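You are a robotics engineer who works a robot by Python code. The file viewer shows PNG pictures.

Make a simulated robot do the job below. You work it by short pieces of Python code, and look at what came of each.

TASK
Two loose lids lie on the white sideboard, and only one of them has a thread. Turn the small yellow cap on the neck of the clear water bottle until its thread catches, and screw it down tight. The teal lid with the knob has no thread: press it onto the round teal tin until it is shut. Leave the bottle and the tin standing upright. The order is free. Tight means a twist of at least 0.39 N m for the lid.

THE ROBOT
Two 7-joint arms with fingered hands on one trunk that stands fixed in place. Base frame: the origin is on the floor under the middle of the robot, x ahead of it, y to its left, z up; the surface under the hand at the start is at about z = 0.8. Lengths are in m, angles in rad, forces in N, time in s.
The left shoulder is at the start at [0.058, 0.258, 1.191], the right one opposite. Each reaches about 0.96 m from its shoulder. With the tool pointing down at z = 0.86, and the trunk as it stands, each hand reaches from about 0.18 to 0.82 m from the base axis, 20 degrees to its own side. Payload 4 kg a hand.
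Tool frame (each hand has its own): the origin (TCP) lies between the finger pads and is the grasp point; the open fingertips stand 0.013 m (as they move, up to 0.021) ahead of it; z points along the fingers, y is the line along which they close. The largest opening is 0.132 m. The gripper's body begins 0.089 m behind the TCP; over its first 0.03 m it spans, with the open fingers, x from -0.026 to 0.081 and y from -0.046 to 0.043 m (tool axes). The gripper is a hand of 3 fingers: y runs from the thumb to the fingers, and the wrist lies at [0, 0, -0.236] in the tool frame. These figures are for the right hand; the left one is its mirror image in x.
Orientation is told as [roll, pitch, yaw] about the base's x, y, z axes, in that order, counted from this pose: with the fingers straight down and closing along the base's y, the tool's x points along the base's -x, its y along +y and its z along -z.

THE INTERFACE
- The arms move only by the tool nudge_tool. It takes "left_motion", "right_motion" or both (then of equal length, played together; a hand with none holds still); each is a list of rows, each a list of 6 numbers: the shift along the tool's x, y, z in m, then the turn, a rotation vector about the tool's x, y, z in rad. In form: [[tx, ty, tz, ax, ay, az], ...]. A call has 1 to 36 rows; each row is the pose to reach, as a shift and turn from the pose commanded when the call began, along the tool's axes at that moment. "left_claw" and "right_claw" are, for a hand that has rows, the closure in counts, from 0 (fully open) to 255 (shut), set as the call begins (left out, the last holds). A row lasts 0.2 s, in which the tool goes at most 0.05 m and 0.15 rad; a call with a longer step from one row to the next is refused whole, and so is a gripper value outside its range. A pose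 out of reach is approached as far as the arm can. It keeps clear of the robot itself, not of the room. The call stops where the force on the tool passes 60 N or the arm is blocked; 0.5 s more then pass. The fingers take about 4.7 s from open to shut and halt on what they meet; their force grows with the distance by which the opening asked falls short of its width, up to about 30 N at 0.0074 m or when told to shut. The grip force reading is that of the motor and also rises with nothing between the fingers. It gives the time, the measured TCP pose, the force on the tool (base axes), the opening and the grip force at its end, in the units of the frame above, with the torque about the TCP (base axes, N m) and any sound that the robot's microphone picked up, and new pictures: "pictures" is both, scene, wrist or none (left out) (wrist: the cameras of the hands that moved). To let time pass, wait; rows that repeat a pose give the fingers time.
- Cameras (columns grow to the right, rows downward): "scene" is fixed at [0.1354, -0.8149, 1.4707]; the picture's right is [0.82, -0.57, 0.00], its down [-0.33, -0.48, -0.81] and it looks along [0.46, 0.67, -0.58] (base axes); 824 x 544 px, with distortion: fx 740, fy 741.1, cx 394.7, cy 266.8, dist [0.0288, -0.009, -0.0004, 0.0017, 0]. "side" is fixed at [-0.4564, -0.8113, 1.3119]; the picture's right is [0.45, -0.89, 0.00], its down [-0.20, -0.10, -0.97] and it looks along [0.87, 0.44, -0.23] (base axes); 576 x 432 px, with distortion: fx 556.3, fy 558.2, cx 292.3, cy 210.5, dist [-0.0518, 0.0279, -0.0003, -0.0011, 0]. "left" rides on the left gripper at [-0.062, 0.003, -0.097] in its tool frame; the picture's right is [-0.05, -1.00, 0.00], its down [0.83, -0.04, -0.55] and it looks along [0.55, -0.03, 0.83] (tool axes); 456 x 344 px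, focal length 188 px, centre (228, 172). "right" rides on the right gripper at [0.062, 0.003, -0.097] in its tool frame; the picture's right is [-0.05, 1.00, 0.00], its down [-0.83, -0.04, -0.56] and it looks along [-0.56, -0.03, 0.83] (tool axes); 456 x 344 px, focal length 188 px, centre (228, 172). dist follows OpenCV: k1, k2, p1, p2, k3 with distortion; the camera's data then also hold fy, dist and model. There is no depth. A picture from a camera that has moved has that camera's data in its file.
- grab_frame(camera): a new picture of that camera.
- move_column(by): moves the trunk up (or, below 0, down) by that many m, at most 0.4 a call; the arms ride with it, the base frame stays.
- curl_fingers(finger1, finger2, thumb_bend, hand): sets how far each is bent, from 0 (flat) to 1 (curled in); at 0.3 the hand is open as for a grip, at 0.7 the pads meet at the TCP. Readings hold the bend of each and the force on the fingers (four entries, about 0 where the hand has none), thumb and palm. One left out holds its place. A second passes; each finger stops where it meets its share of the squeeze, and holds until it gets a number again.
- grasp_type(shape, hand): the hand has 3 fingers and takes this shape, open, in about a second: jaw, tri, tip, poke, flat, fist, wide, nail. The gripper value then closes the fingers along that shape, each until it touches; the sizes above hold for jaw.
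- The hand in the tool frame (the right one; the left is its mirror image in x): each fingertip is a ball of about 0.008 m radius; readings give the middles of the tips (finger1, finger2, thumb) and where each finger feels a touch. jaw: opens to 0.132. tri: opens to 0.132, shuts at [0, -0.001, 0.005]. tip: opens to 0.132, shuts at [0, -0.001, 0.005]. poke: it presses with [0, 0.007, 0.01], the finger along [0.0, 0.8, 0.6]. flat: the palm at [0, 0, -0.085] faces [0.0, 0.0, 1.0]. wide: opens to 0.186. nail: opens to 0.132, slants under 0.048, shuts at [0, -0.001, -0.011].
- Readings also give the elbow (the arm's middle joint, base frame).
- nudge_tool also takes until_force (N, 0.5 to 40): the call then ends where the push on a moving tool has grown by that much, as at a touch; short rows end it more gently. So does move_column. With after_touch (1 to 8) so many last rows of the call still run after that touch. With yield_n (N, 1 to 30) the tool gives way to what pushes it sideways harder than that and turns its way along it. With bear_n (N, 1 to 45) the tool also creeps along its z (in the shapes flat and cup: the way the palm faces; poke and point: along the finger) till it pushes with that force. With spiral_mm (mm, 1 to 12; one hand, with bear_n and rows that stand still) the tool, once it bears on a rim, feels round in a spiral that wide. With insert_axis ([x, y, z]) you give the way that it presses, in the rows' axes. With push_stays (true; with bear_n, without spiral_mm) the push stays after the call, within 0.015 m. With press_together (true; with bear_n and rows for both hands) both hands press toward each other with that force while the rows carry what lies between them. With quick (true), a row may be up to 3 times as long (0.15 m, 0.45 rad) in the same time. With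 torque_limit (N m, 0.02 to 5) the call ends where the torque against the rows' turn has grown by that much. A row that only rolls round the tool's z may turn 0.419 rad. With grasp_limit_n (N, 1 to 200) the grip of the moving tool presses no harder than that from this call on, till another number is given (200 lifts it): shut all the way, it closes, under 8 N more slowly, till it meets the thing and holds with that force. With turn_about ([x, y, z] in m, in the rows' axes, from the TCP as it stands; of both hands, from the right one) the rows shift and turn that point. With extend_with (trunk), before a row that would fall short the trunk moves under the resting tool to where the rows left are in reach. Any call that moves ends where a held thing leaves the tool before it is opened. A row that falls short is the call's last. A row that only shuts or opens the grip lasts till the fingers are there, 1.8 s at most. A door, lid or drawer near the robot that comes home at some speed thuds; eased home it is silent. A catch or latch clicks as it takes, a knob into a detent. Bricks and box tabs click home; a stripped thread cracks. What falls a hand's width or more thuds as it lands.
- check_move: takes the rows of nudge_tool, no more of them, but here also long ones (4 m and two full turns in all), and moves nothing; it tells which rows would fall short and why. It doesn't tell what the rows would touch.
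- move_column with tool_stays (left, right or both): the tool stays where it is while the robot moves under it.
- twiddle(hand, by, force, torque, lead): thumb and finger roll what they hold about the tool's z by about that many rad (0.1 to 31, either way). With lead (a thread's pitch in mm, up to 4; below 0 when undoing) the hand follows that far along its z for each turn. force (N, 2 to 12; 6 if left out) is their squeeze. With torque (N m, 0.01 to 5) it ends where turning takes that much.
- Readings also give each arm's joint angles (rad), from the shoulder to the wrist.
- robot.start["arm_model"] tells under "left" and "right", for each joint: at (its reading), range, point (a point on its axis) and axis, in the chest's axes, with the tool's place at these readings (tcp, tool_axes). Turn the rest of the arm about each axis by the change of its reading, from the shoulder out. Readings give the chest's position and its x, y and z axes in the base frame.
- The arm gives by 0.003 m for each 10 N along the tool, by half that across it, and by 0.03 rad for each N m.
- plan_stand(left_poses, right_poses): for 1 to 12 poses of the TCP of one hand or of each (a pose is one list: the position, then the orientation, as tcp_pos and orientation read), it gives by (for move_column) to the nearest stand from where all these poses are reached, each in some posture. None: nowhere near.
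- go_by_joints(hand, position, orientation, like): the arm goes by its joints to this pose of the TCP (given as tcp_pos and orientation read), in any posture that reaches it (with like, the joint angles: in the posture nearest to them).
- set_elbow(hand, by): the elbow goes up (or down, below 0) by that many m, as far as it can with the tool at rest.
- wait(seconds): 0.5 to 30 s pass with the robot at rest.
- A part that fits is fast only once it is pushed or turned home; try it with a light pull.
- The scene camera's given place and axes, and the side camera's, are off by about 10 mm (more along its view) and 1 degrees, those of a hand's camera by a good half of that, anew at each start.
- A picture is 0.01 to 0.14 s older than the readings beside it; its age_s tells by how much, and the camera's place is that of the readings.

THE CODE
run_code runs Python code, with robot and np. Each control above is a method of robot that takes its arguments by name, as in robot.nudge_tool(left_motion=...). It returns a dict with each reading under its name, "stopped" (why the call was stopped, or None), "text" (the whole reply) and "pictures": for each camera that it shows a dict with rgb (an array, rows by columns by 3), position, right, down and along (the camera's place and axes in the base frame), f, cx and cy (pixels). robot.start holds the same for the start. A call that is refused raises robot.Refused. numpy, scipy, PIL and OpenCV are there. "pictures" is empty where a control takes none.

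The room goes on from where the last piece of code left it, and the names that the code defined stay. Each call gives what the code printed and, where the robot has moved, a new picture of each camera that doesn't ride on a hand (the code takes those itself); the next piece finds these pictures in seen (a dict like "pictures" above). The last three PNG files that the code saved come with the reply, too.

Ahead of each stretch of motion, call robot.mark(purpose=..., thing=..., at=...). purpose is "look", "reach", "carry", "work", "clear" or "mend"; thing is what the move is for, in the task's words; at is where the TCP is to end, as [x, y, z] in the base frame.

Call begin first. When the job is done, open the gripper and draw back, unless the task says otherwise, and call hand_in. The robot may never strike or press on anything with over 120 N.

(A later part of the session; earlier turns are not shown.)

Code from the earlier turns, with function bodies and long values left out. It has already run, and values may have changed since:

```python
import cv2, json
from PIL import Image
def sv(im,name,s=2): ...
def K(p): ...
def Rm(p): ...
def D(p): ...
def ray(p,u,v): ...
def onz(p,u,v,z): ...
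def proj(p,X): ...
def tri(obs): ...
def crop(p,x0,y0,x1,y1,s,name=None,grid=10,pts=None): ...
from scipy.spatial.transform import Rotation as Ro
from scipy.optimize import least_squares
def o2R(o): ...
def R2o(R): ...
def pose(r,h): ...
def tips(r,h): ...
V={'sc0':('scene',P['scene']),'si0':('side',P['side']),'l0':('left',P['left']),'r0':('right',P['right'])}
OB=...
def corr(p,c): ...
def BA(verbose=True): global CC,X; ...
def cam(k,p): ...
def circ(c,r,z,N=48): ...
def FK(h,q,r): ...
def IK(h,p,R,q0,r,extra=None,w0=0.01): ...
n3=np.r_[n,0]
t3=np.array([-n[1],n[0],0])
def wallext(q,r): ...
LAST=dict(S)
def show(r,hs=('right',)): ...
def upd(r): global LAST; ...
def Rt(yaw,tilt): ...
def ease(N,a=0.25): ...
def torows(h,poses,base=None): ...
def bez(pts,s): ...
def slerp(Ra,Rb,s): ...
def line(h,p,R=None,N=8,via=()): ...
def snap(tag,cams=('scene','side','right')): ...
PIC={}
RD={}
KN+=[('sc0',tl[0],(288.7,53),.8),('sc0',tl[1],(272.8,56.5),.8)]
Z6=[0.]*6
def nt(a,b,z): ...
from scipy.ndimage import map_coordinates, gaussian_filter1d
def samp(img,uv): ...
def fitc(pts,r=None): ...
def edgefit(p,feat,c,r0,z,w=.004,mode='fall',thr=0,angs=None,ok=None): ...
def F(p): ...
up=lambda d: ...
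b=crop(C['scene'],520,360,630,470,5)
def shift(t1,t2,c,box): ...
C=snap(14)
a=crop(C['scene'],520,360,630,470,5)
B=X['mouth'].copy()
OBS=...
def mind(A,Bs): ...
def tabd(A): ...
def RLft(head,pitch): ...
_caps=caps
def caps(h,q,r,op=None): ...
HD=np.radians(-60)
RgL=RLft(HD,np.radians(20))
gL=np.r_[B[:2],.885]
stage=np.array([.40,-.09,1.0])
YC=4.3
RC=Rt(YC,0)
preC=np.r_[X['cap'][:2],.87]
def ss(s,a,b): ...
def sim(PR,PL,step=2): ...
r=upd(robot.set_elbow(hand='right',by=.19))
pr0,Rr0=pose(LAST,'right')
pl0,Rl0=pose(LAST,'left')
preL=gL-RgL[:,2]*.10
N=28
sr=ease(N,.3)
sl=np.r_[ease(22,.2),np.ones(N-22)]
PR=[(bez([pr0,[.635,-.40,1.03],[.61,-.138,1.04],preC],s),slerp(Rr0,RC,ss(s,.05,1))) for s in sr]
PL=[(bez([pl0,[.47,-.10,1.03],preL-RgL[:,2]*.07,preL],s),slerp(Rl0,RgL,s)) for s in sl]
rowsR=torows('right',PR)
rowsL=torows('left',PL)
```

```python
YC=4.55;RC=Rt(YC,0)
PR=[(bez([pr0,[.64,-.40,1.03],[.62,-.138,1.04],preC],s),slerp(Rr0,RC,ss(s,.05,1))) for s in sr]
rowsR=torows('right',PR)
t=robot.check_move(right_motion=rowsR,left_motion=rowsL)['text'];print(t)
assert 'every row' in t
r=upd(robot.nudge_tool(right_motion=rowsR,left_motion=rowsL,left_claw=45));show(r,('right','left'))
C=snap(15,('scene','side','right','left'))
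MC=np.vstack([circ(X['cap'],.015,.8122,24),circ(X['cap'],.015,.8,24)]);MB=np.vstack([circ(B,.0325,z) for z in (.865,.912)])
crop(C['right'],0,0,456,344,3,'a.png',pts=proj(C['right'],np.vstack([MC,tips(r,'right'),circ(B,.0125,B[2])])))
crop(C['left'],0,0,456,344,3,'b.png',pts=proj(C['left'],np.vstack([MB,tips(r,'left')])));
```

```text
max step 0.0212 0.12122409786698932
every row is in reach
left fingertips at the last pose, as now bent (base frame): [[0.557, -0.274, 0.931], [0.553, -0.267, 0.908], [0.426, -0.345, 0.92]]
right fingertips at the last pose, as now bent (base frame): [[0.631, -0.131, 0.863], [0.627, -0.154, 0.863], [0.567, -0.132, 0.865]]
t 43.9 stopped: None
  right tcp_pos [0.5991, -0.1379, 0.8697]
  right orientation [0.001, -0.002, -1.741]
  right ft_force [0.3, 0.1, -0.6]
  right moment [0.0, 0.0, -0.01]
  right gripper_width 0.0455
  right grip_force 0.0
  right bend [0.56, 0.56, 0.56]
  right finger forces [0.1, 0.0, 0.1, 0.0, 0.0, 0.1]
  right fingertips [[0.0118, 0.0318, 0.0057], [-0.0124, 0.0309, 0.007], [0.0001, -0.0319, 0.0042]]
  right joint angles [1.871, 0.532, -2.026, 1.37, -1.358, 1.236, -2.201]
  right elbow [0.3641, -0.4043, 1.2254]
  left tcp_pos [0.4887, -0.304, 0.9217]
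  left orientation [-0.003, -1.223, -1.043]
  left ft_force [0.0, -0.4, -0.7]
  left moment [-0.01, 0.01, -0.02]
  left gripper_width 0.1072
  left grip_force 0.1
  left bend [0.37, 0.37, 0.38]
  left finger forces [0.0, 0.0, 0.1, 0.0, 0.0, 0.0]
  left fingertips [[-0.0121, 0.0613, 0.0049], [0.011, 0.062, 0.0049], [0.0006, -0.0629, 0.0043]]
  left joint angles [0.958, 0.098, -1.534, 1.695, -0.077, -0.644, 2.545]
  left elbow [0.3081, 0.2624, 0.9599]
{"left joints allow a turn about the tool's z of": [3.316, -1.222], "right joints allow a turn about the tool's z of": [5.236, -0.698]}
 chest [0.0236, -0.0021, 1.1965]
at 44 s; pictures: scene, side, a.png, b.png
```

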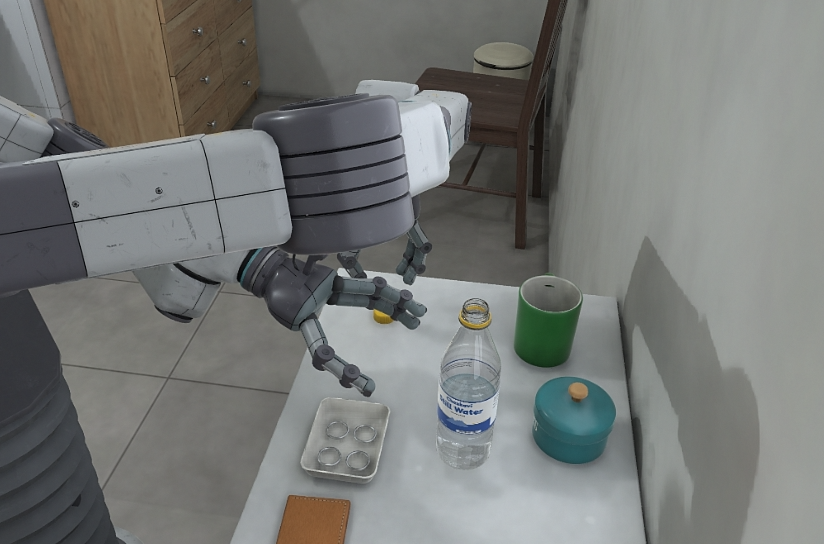

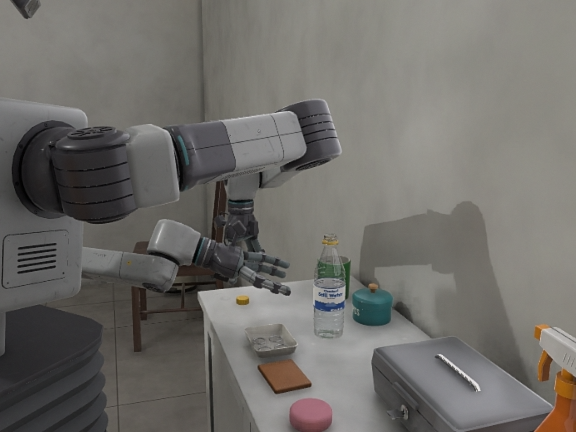

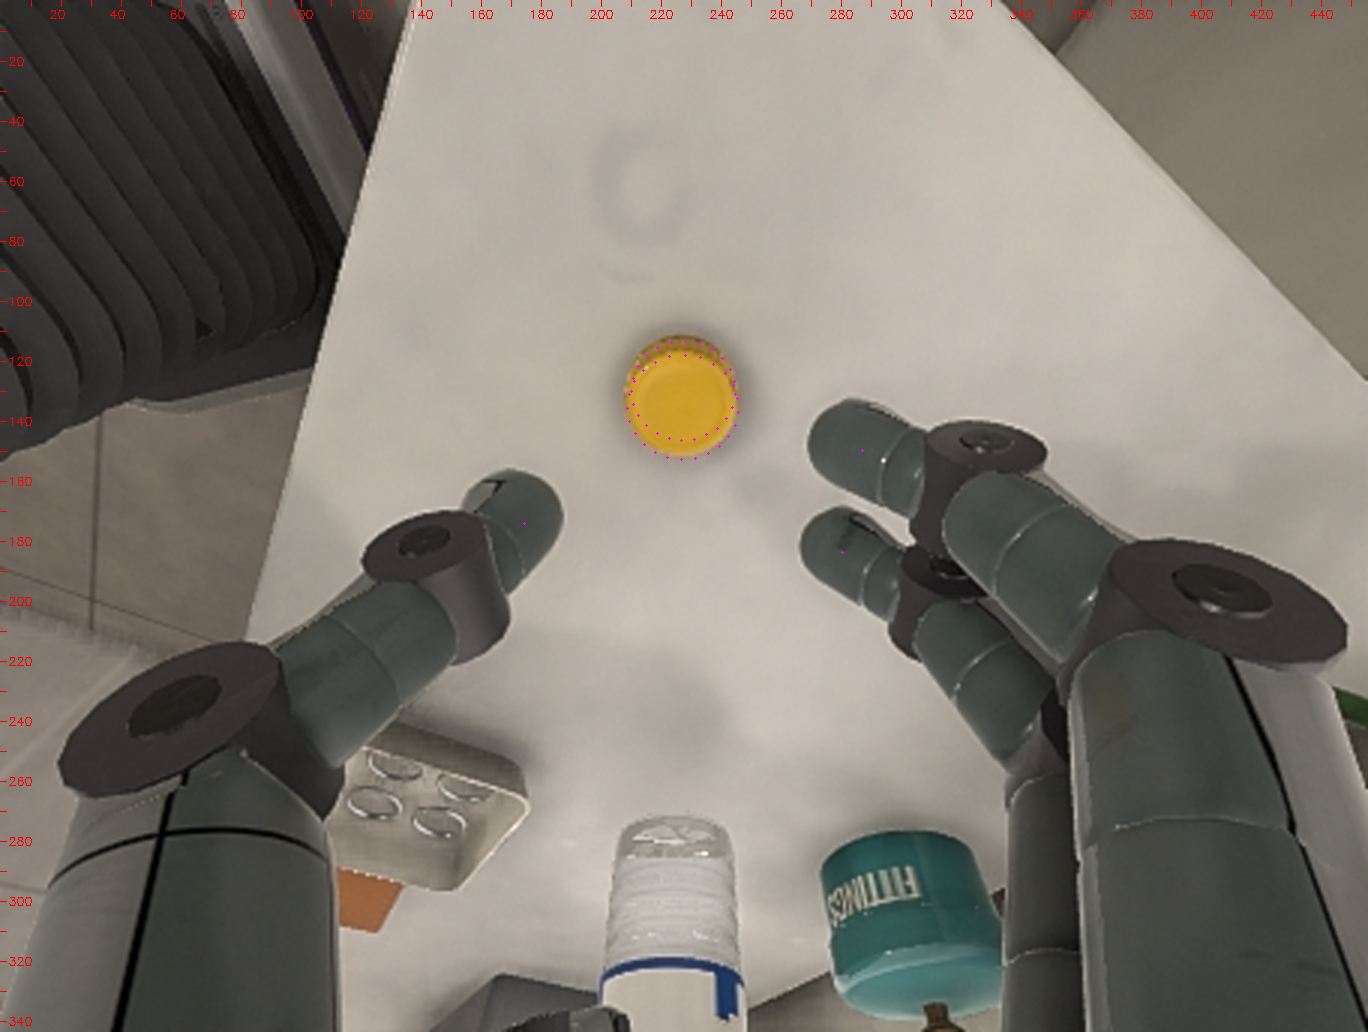

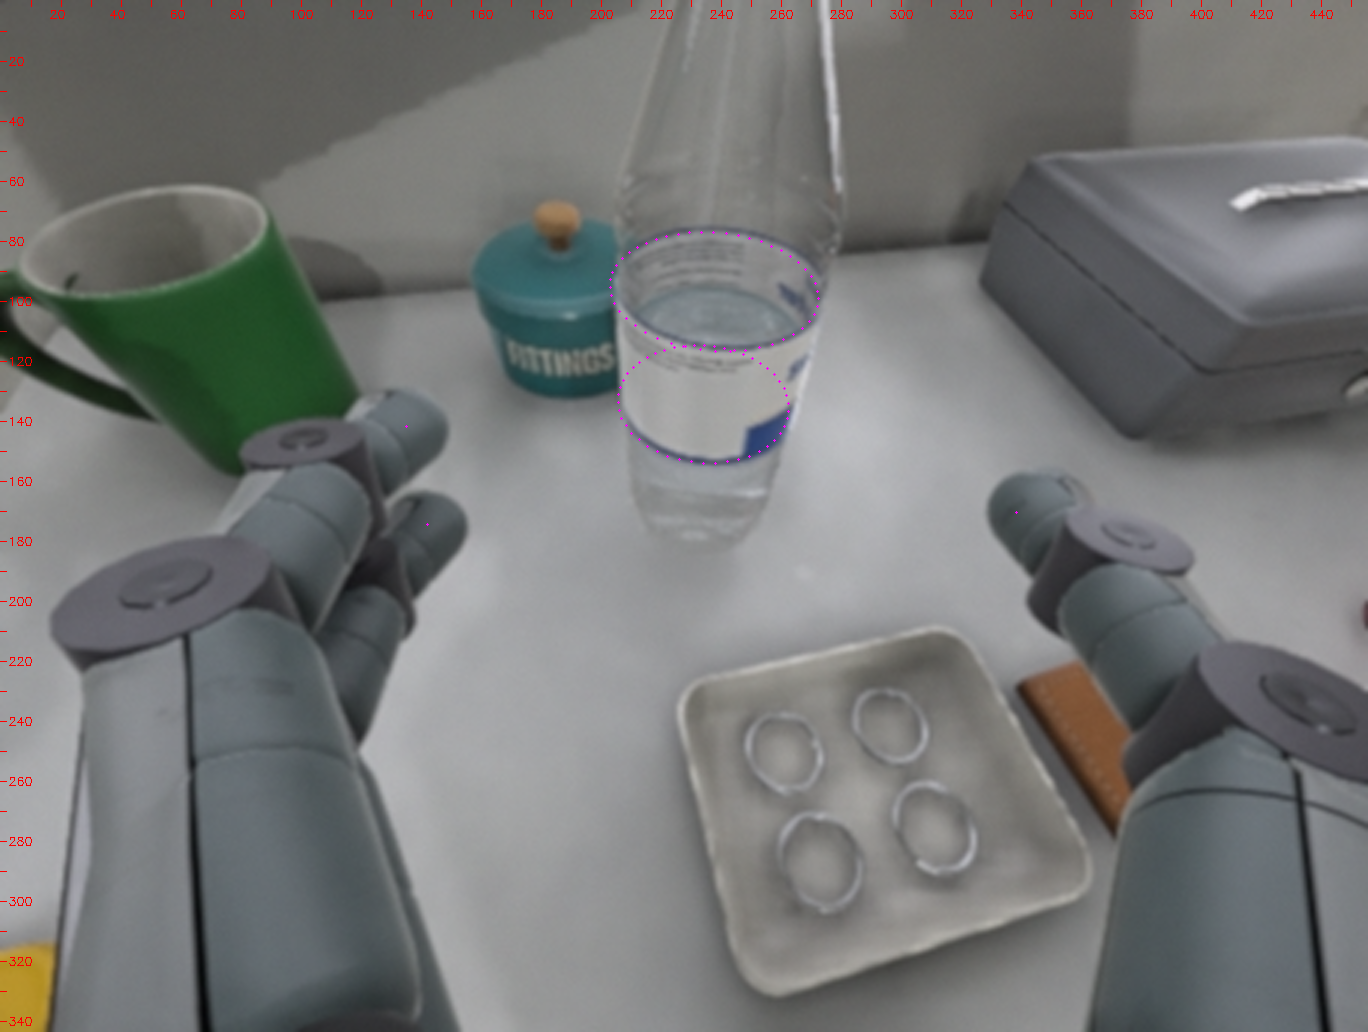

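```python
V['l15']=('left',PIC[(15,'left')]);V['r15']=('right',PIC[(15,'right')])
for k,uv in dict(k2=(260.8,250.2),k1=(272.8,286.8),k4=(296.2,241.2),k3=(310.8,275.5),w2=(338.5,228.2),spot=(267.8,190.2)).items(): OB[k]['l15']=uv
for k,uv in dict(cap=(226.5,133.5),k1=(131.2,254.5),k3=(123.8,267.2),k4=(146.2,273.5)).items(): OB[k]['r15']=uv
tl15=tips(r,'left');KN+=[('l15',tl15[0],(134.2,142.2),1.5),('l15',tl15[1],(142.8,175.2),1.5),('l15',tl15[2],(342.8,169.8),1.5)]
BA(False);print({k:X[k] for k in ['cap','mouth','ring','tin','spot','c1']})
B=X['mouth'].copy()
gL=np.r_[B[:2],.885]-RgL@[0,0,.002]
gC=np.r_[X['cap'][:2],.8185]-RC@[0,.0012,0]
robot.mark(purpose='reach',thing='small yellow cap and clear water bottle',at=gC.round(3).tolist())
r=upd(robot.nudge_tool(right_motion=line('right',gC,RC,8),left_motion=line('left',gL,RgL,8),left_claw=70,right_claw=174));show(r,('right','left'));print(gC,gL)
C=snap(16,('scene','side','right','left'))
MC=np.vstack([circ(X['cap'],.015,.8122,24),circ(X['cap'],.015,.8,24)]);MB=np.vstack([circ(B,.0325,z) for z in (.865,.912)])
crop(C['right'],130,80,330,240,5,'a.png',pts=proj(C['right'],np.vstack([MC,tips(r,'right')])))
crop(C['left'],0,0,456,344,2,'b.png',pts=proj(C['left'],np.vstack([MB,tips(r,'left')])));crop(C['side'],200,230,380,350,6,'c.png');
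```

```text
[[-0.0031 -0.0075  0.0071  0.0029 -0.0079  0.0002]
 [-0.0066  0.0056  0.0036 -0.0036  0.0018  0.0045]
 [-0.0097 -0.0001  0.0055  0.0004  0.0018  0.0001]
 [ 0.0008 -0.0027  0.0127  0.0038  0.0073 -0.0003]]
{'cap': array([ 0.5972, -0.1371,  0.8109]), 'mouth': array([ 0.5357, -0.3861,  1.0118]), 'ring': array([ 0.5358, -0.3861,  0.9991]), 'tin': array([ 0.6489, -0.4404,  0.849 ]), 'spot': array([ 0.477 , -0.3784,  0.8003]), 'c1': array([0.606 , 0.0014, 0.7996])}
max step 0.0086 0.0013545578277392967
max step 0.0166 0.0003558717473288391
t 46.0 stopped: None
  right tcp_pos [0.596, -0.1355, 0.8186]
  right orientation [-0.002, -0.001, -1.731]
  right ft_force [0.3, -0.8, 0.1]
  right moment [0.0, -0.02, 0.0]
  right gripper_width 0.0417
  right grip_force 0.1
  right bend [0.57, 0.58, 0.57]
  right finger forces [0.1, 0.1, 0.0, 0.0, 0.0, 0.1]
  right fingertips [[0.0123, 0.0292, 0.0047], [-0.0122, 0.0292, 0.0049], [-0.0004, -0.0303, 0.004]]
  right joint angles [1.792, 0.51, -2.044, 1.335, -1.396, 1.166, -2.206]
  right elbow [0.3679, -0.4009, 1.1981]
  left tcp_pos [0.5355, -0.3836, 0.8846]
  left orientation [-0.003, -1.223, -1.044]
  left ft_force [-0.5, -0.9, -0.5]
  left moment [0.01, 0.02, 0.01]
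  left gripper_width 0.0935
  left grip_force 0.0
  left bend [0.41, 0.41, 0.42]
  left finger forces [0.1, 0.0, 0.0, 0.0, 0.1, 0.1]
  left fingertips [[-0.0124, 0.0555, 0.0058], [0.012, 0.0562, 0.0052], [0.0, -0.0576, 0.0035]]
  left joint angles [0.965, -0.171, -1.518, 1.237, -0.087, -0.454, 2.546]
  left elbow [0.2989, 0.1702, 0.968]
{"left joints allow a turn about the tool's z of": [2.793, -0.698], "right joints allow a turn about the tool's z of": [5.236, -0.698]}
 chest [0.0238, -0.0019, 1.1944]
[ 0.596  -0.1369  0.8185] [ 0.5347 -0.3845  0.8857]
at 46 s; pictures: scene, side, a.png, b.png, c.png
```

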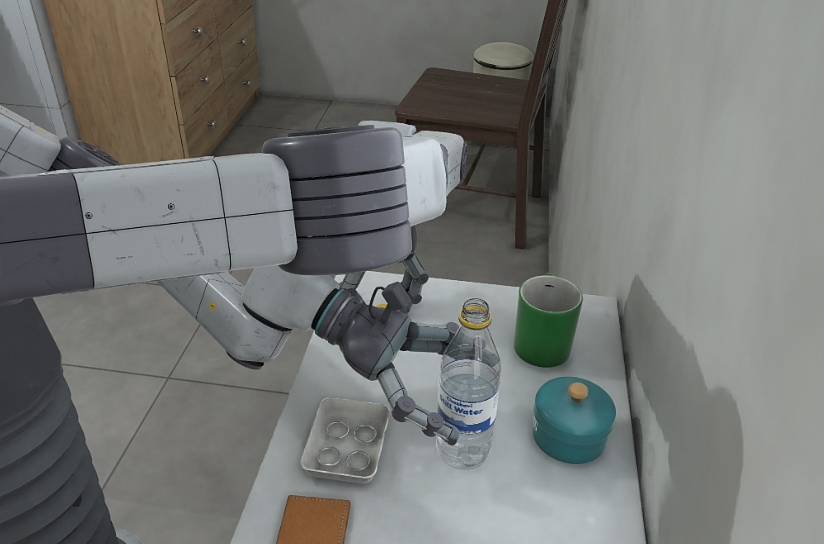

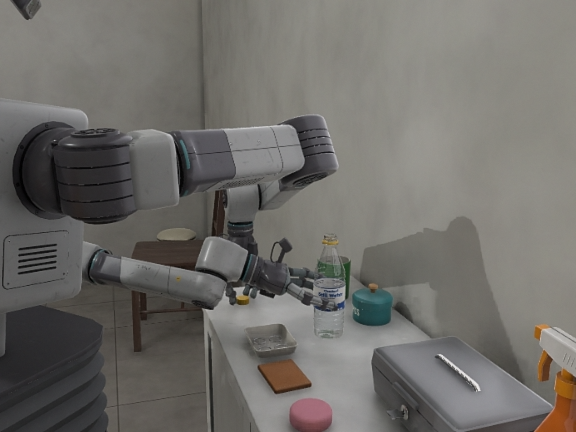

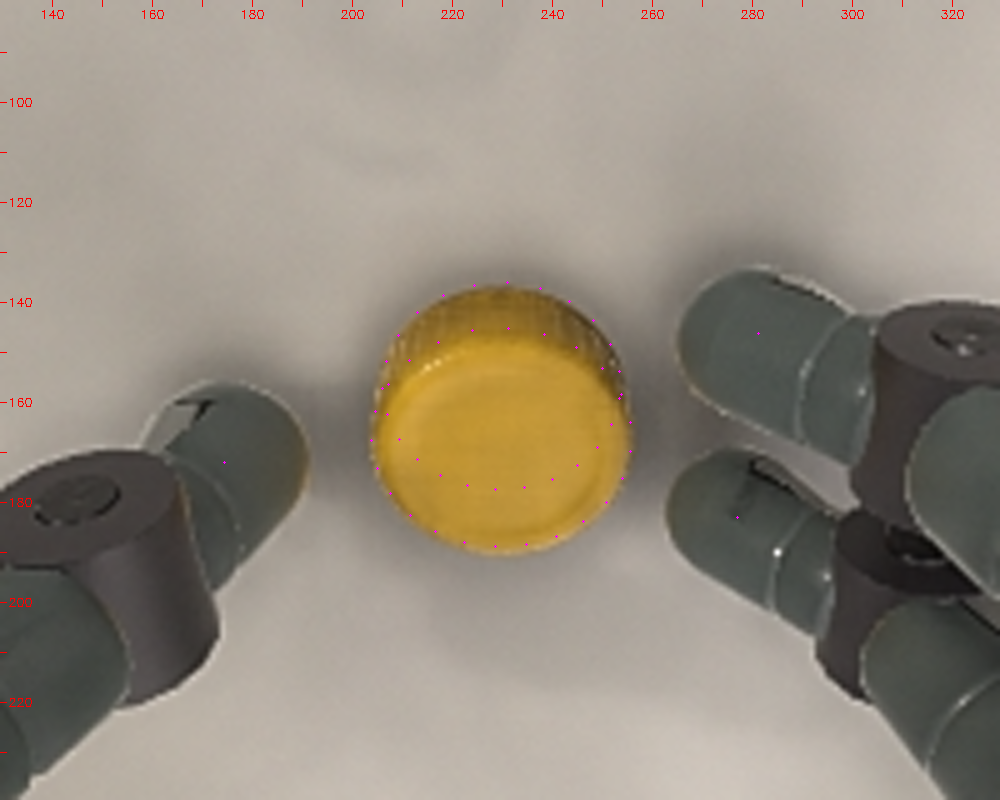

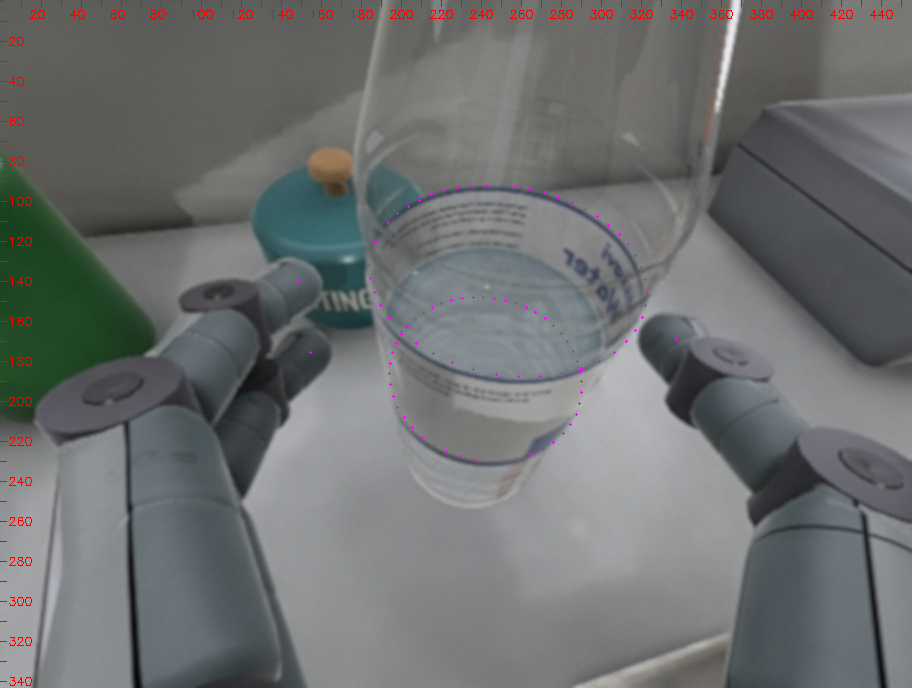

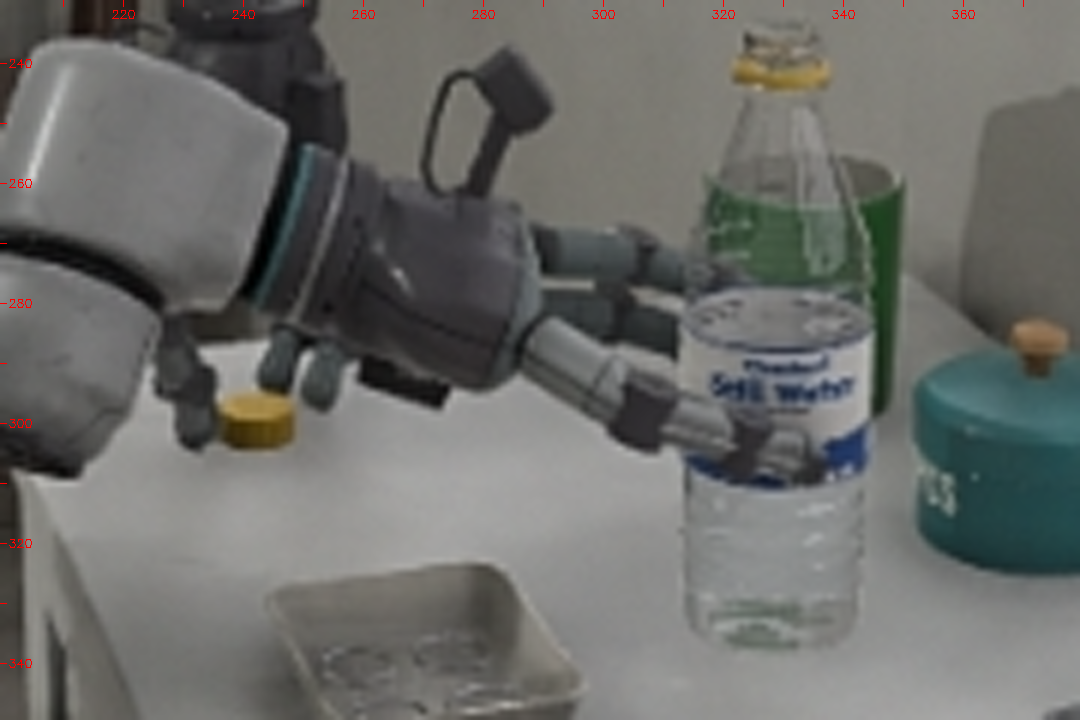

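```python
p16,R16=pose(LAST,'right')
poses=[(p16+np.array([0,-.0016,0])*min(1,i/2)-[0,0,d],R16) for i,d in enumerate([.002,.0035,.0045,.0055,.0065,.0075,.0085,.0095],1)]
r=upd(robot.nudge_tool(right_motion=torows('right',poses),until_force=2));show(r)
```

```text
max step 0.0022 0.0
t 47.6 stopped: stopped in row 6 (right hand): the force on the tool changed by as much as was asked; the commanded pose now lies on the row's line, as far along as the tool got
  right tcp_pos [0.5969, -0.1389, 0.8143]
  right orientation [-0.002, -0.001, -1.731]
  right ft_force [-0.2, 0.3, 0.1]
  right moment [-0.02, 0.01, -0.01]
  right gripper_width 0.0421
  right grip_force 0.0
  right bend [0.58, 0.57, 0.57]
  right finger forces [0.0, 0.0, 0.0, 0.0, 0.0, 0.1]
  right fingertips [[0.0118, 0.0281, 0.0052], [-0.0122, 0.0292, 0.0049], [-0.0004, -0.0303, 0.004]]
  right joint angles [1.785, 0.511, -2.044, 1.332, -1.4, 1.161, -2.21]
  right elbow [0.371, -0.4019, 1.199]
{"right joints allow a turn about the tool's z of": [5.236, -0.698], 'stopped in row 6 (right hand)': "the force on the tool changed by as much as was asked; the commanded pose now lies on the row's line, as far along as the tool got"}
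 chest [0.0238, -0.0019, 1.1944]
at 48 s; pictures: scene, side
```

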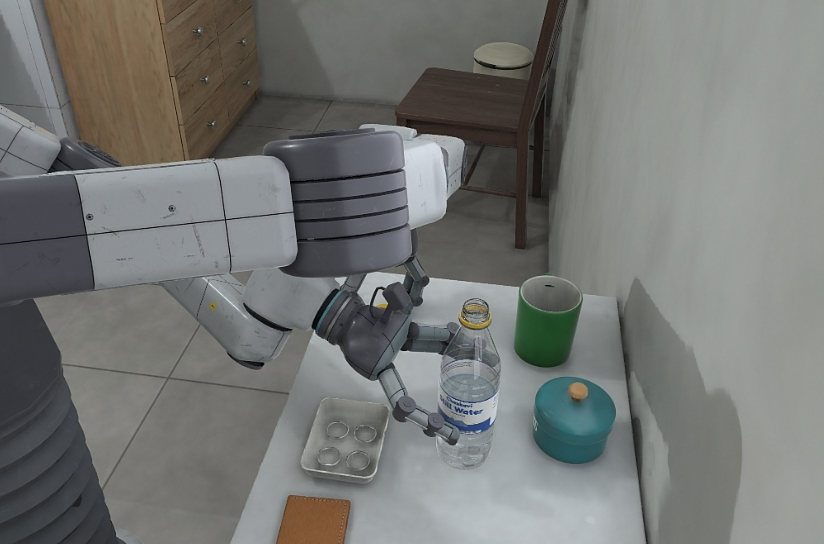

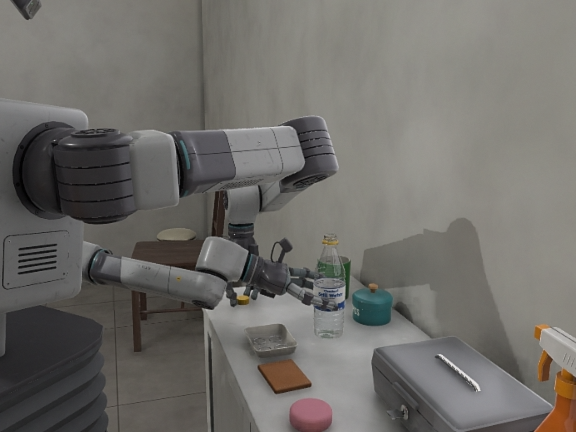

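```python
r=upd(robot.nudge_tool(right_motion=[[.0012,0,0,0,0,0]]*2,left_motion=[Z6]*2,right_claw=255,left_claw=255,grasp_limit_n=18));show(r,('right','left'))
C=snap(17,('scene','side','right','left'))
crop(C['right'],130,80,330,240,5,'a.png',pts=proj(C['right'],np.vstack([MC,tips(r,'right')])))
crop(C['left'],0,0,456,344,2,'b.png',pts=proj(C['left'],np.vstack([MB,tips(r,'left')])));crop(C['side'],200,230,380,350,6,'c.png');
```

```text
t 48.5 stopped: None
  right tcp_pos [0.595, -0.1359, 0.8143]
  right orientation [-0.002, -0.001, -1.731]
  right ft_force [-0.4, -0.2, 2.2]
  right moment [0.0, 0.03, 0.03]
  right gripper_width 0.0259
  right grip_force 0.0
  right bend [0.62, 0.61, 0.63]
  right finger forces [0.3, 1.2, 0.0, 0.0, 3.8, 0.0]
  right fingertips [[0.0127, 0.0214, 0.0047], [-0.0121, 0.023, 0.0057], [0.0003, -0.0218, 0.0039]]
  right joint angles [1.785, 0.508, -2.044, 1.33, -1.4, 1.162, -2.208]
  right elbow [0.3684, -0.4, 1.1984]
  left tcp_pos [0.535, -0.3845, 0.8852]
  left orientation [-0.003, -1.223, -1.044]
  left ft_force [0.2, 0.1, -0.2]
  left moment [-0.01, -0.03, 0.0]
  left gripper_width 0.0765
  left grip_force 0.0
  left bend [0.49, 0.49, 0.45]
  left finger forces [0.0, 0.0, 0.0, 0.0, 0.0, 0.1]
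  left fingertips [[-0.0118, 0.0426, 0.0049], [0.0118, 0.0428, 0.0054], [0.0001, -0.05, 0.0038]]
  left joint angles [0.965, -0.173, -1.518, 1.236, -0.086, -0.454, 2.546]
  left elbow [0.2989, 0.1702, 0.968]
{'right_touch': [[0.0073, 0.0149, 0.005], [-0.0089, 0.018, 0.0076], [-0.0004, -0.0214, 0.0117]], "left joints allow a turn about the tool's z of": [2.793, -0.698], "right joints allow a turn about the tool's z of": [5.236, -0.698]}
 chest [0.0234, -0.0018, 1.1945]
at 49 s; pictures: scene, side, a.png, b.png, c.png
```

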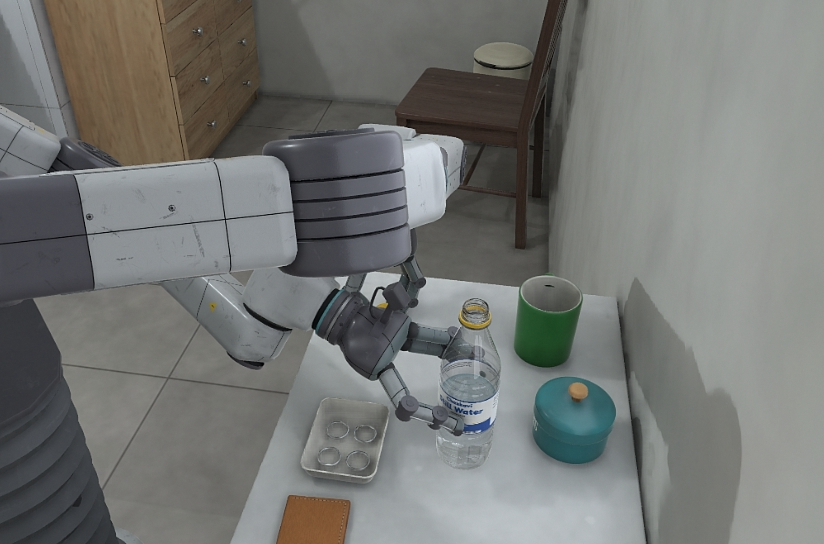

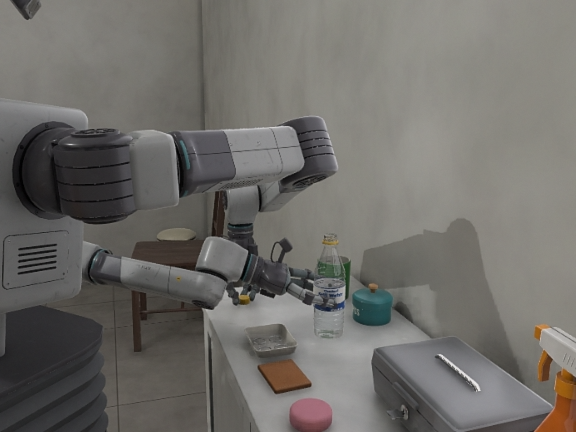

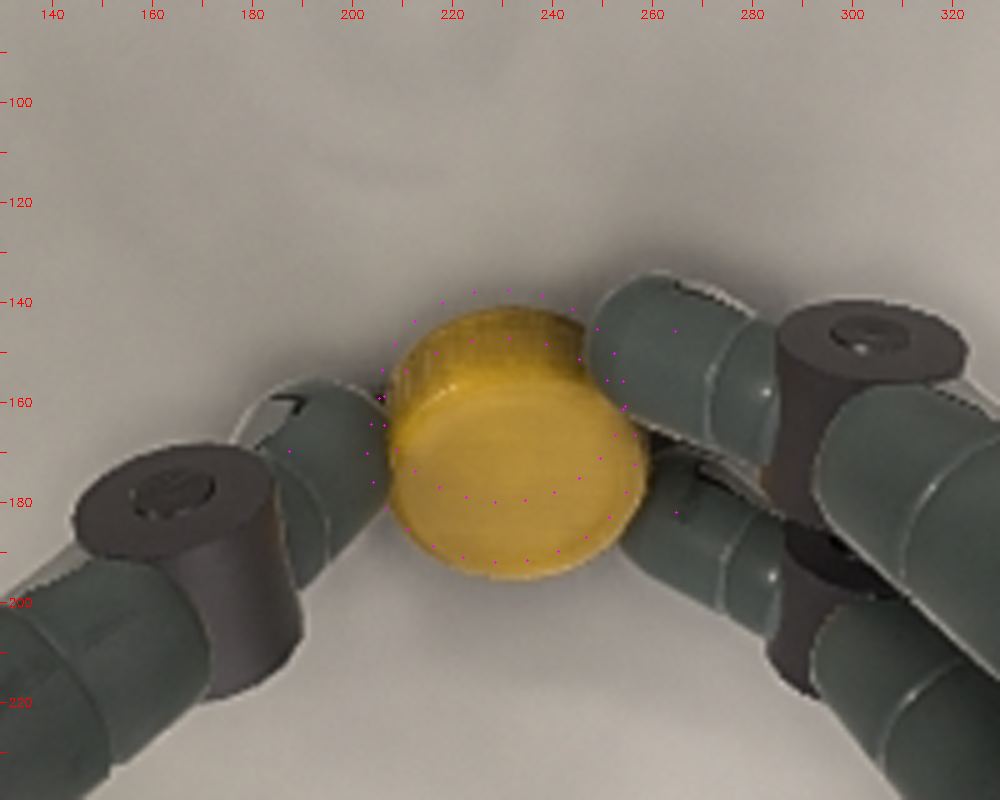

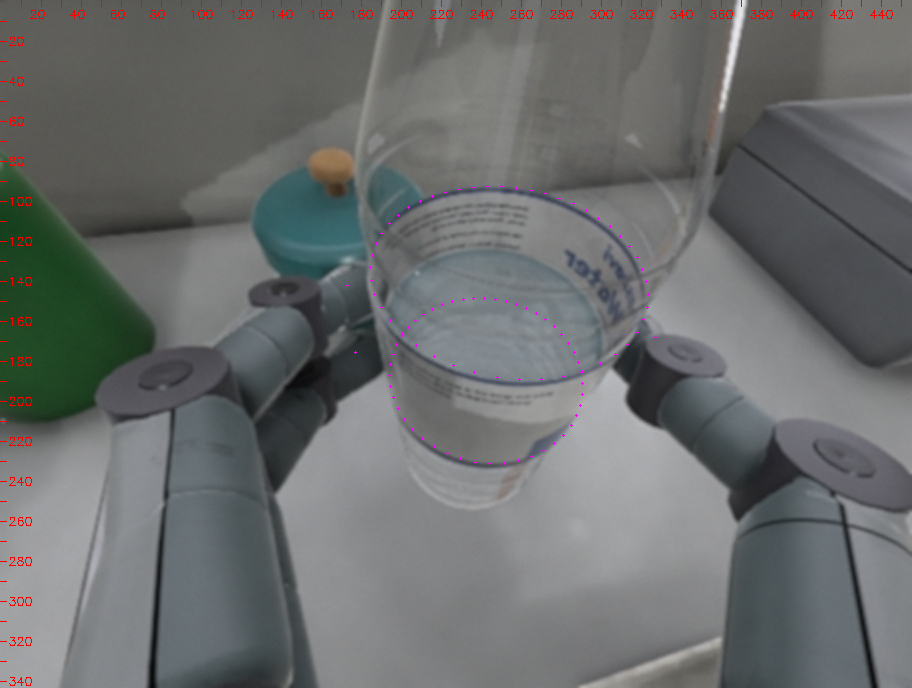

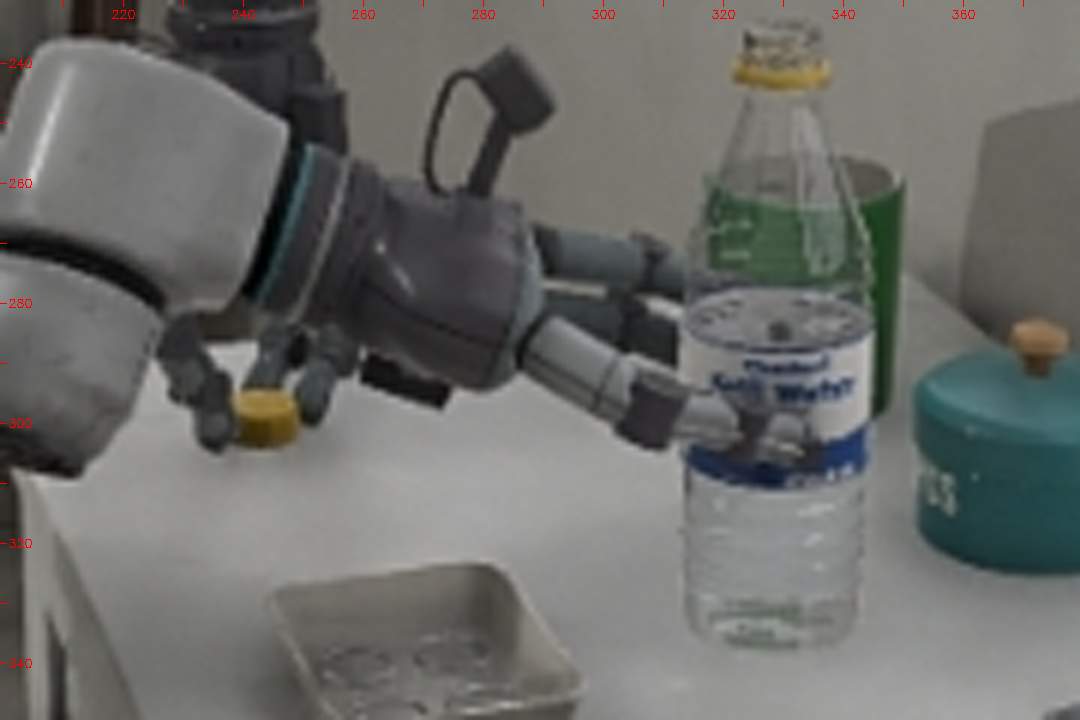

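```python
r=upd(robot.wait(seconds=.5));show(r,('right','left'))
C=snap(18,('scene','side','right','left'))
a=crop(PIC[(16,'right')],190,125,275,205,7);b=crop(C['right'],190,125,275,205,7);Image.fromarray(np.hstack([a,b])).save('a.png')
a=crop(PIC[(16,'side')],222,280,262,312,14);b=crop(C['side'],222,280,262,312,14);Image.fromarray(np.hstack([a,b])).save('b.png')
print('bottle top shift',shift(16,18,'scene',(455,295,495,332)),shift(16,18,'side',(318,230,342,250)))
```

```text
t 49.5 stopped: None
  right tcp_pos [0.5952, -0.1361, 0.8139]
  right orientation [-0.002, -0.001, -1.731]
  right ft_force [-0.9, -0.1, 0.6]
  right moment [-0.02, -0.02, 0.03]
  right gripper_width 0.0246
  right grip_force 12.0
  right bend [0.64, 0.62, 0.63]
  right finger forces [5.2, 7.2, 0.1, 0.1, 10.7, 0.0]
  right fingertips [[0.0119, 0.0185, 0.0046], [-0.0124, 0.0219, 0.0053], [0.0006, -0.0194, 0.0043]]
  right joint angles [1.785, 0.508, -2.044, 1.332, -1.401, 1.161, -2.206]
  right elbow [0.3684, -0.4, 1.1984]
  left tcp_pos [0.5352, -0.3847, 0.8851]
  left orientation [-0.005, -1.223, -1.043]
  left ft_force [-0.2, -0.2, -0.1]
  left moment [0.02, -0.01, 0.05]
  left gripper_width 0.057
  left grip_force 18.0
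  left bend [0.54, 0.54, 0.51]
  left finger forces [4.7, 5.1, 0.1, 0.1, 9.4, 0.1]
  left fingertips [[-0.0119, 0.0343, 0.0055], [0.0119, 0.0349, 0.0046], [0.0, -0.0402, 0.0034]]
  left joint angles [0.965, -0.173, -1.518, 1.236, -0.086, -0.454, 2.546]
  left elbow [0.2989, 0.1702, 0.968]
{'left_mean force': [0.51, -0.06, 0.04], 'left_touch': [[-0.0108, 0.0281, 0.0029], [0.0115, 0.0285, 0.0054], [0.0013, -0.0322, 0.0019]], 'right_mean force': [-0.29, 0.23, 1.05], 'right_touch': [[0.008, 0.0156, 0.0045], [-0.0098, 0.0184, 0.0058], [-0.0003, -0.0127, 0.0031]]}
 chest [0.0238, -0.0019, 1.1944]
bottle top shift [-0.22  0.24] [0.03 0.04]
at 50 s; pictures: scene, side, a.png, b.png
```

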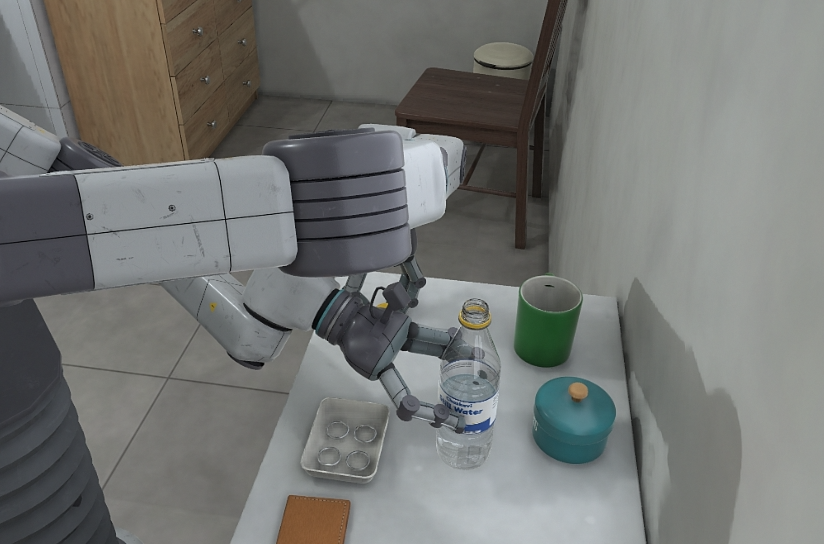

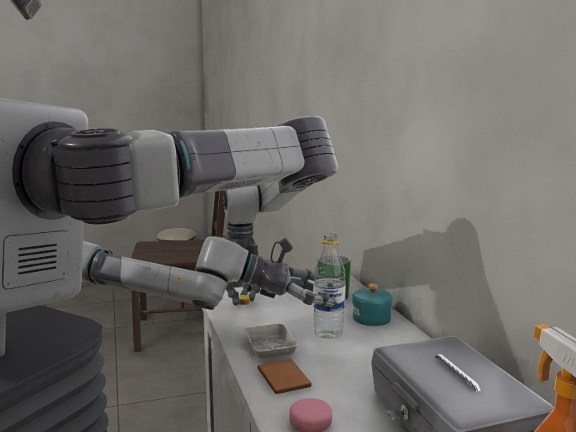

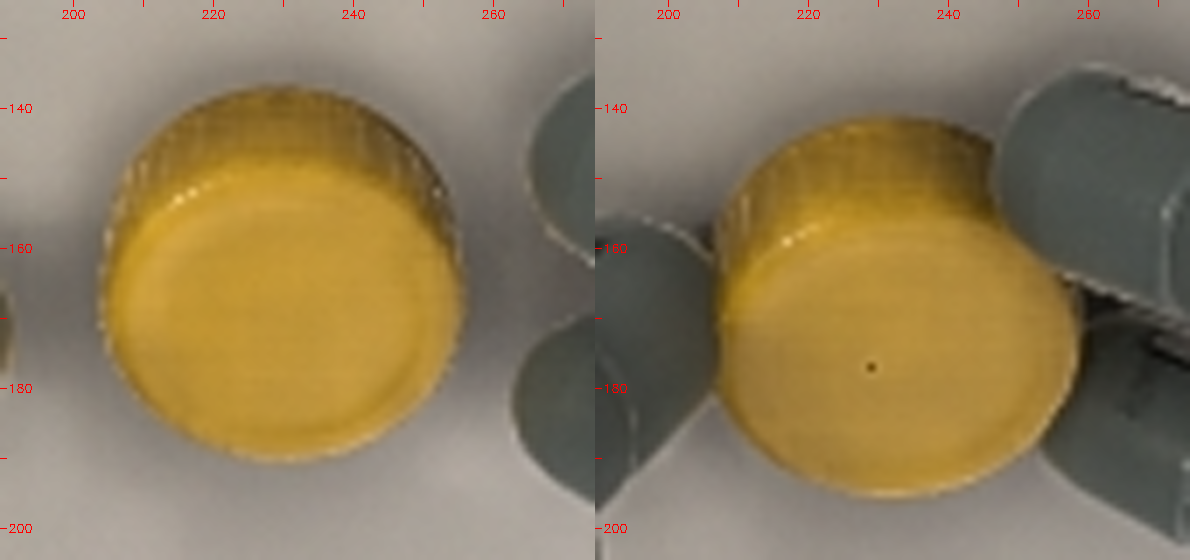

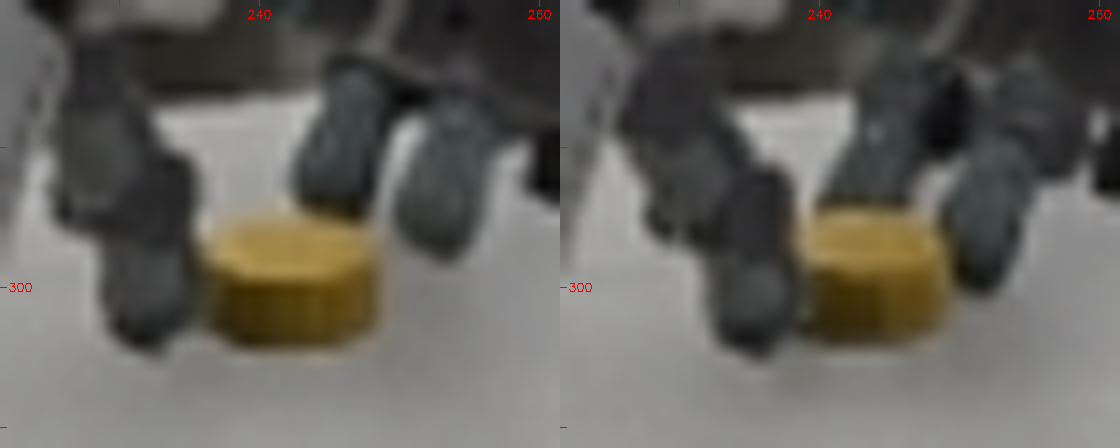

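```python
from scipy.spatial import ConvexHull
def capedges(p,c):
    im,g=F(p);Y=(im[...,0]+im[...,1])/2-im[...,2];sat=Y/((im[...,0]+im[...,1])/2+1)
    pts=[]
    for a in np.radians(np.arange(0,360,3)):
        rs=np.arange(15,36,.1);uv=np.c_[c[0]+rs*np.cos(a),c[1]+rs*np.sin(a)]
        s=samp(sat,uv);i=np.argmax(s<.38)
        if i<25 or i>len(rs)-26: continue
        o=uv[i+25:i+26]
        if samp(im[...,0]-im[...,1],o)[0]<1.5 or samp(g,o)[0]<45: continue
        bl=samp(im[...,2],uv[i-25:i+26]);mid=(bl[:8].mean()+bl[-8:].mean())/2;j=np.argmax(bl>mid)
        pts.append(uv[i-25+j])
    return np.array(pts)
def capmodel(c,tilt,r_=.015,h=.0122,f=.0012):
    R=Ro.from_rotvec([tilt[0],tilt[1],0]).as_matrix()
    Q=np.vstack([circ((0,0),r_,0,72)]+[circ((0,0),r_-f+f*np.cos(a),h-f+f*np.sin(a),72) for a in (0,.3,.6,.9)])
    return c+Q@R.T
def sild(p,Q,E):
    H=ConvexHull(proj(p,Q));return (E@H.equations[:,:2].T+H.equations[:,2]).max(1)
def bandedge(p,c,us):
    im,g=F(p);pts=[]
    for u in us:
        vs=np.arange(c-5,c+6,.1);v=samp(cv2.blur(im[...,0],(3,1)),np.c_[np.full(len(vs),u),vs]);pts.append((u,vs[np.argmax(gaussian_filter1d(v,10,order=1))]))
    return np.array(pts)
def bandd(p,c,tilt,r_,hb,E):
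    R=Ro.from_rotvec([tilt[0],tilt[1],0]).as_matrix();return sild(p,c+circ((0,0),r_-.0003,hb,120)@R.T,E)
p=cam('right',PIC[(16,'right')]);E=capedges(p,(229.5,164));Eb=bandedge(p,147,np.arange(221,240))
s=least_squares(lambda x:np.r_[sild(p,capmodel(np.r_[x[:2],.8],(0,0),x[2],x[3]),E),bandd(p,np.r_[x[:2],.8],(0,0),x[2],x[4],Eb)],[.597,-.137,.015,.012,.0115],x_scale=1e-3,loss='soft_l1',f_scale=.2);print(s.x,np.std(s.fun));CR,CH,HB=s.x[2:]
def fitcap(tag,c2=(232,169),vb=154.5,us=np.arange(223,242)):
    p=cam('right',PIC[(tag,'right')]);E=capedges(p,c2);Eb=bandedge(p,vb,us);pt,Rt_=pose(RD[tag],'right')
    s=least_squares(lambda x:np.r_[sild(p,capmodel(x[:3],x[3:],CR,CH),E),bandd(p,x[:3],x[3:],CR,HB,Eb)],np.r_[pt+Rt_@[0,0,.013],0,0],x_scale=[1e-3]*3+[.03]*2,loss='soft_l1',f_scale=.2)
    ax=Ro.from_rotvec([*s.x[3:],0]).as_matrix()[:,2]
    cov=np.linalg.inv(s.jac.T@s.jac)*.2**2
    print(tag,'bottom centre',s.x[:3],'tilt deg',np.degrees(s.x[3:]),'+-',np.degrees(np.sqrt(np.diag(cov))[3:]),'res',np.median(abs(s.fun)).round(2),len(E),'| tool',Rt_.T@(s.x[:3]-pt),Rt_.T@-ax)
    return s.x[:3],ax,crop(p,190,125,275,205,7,pts=np.vstack([E,Eb]))
_,_,a=fitcap(16,(229.5,164),147,np.arange(221,240));fitcap(17);c18,ax18,b=fitcap(18)
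Image.fromarray(np.hstack([a,b])).save('a.png')
```

```text
[ 0.5971 -0.1377  0.0151  0.0131  0.0135] 0.39563877501951045
16 bottom centre [ 0.5969 -0.1376  0.8001] tilt deg [0.3769 1.3109] +- [0.1939 0.4374] res 0.18 120 | tool [-0.0019  0.0013  0.0185] [ 0.0038 -0.0216  0.9998]
17 bottom centre [ 0.5977 -0.1393  0.8   ] tilt deg [0.606  0.8506] +- [0.2283 0.5184] res 0.15 90 | tool [-0.0029  0.0032  0.0143] [ 0.0091 -0.0143  0.9999]
18 bottom centre [ 0.5975 -0.1391  0.8003] tilt deg [2.2939 1.7972] +- [0.3093 0.5709] res 0.18 90 | tool [-0.0026  0.0028  0.0136] [ 0.0355 -0.0353  0.9987]
at 50 s; pictures: a.png
```

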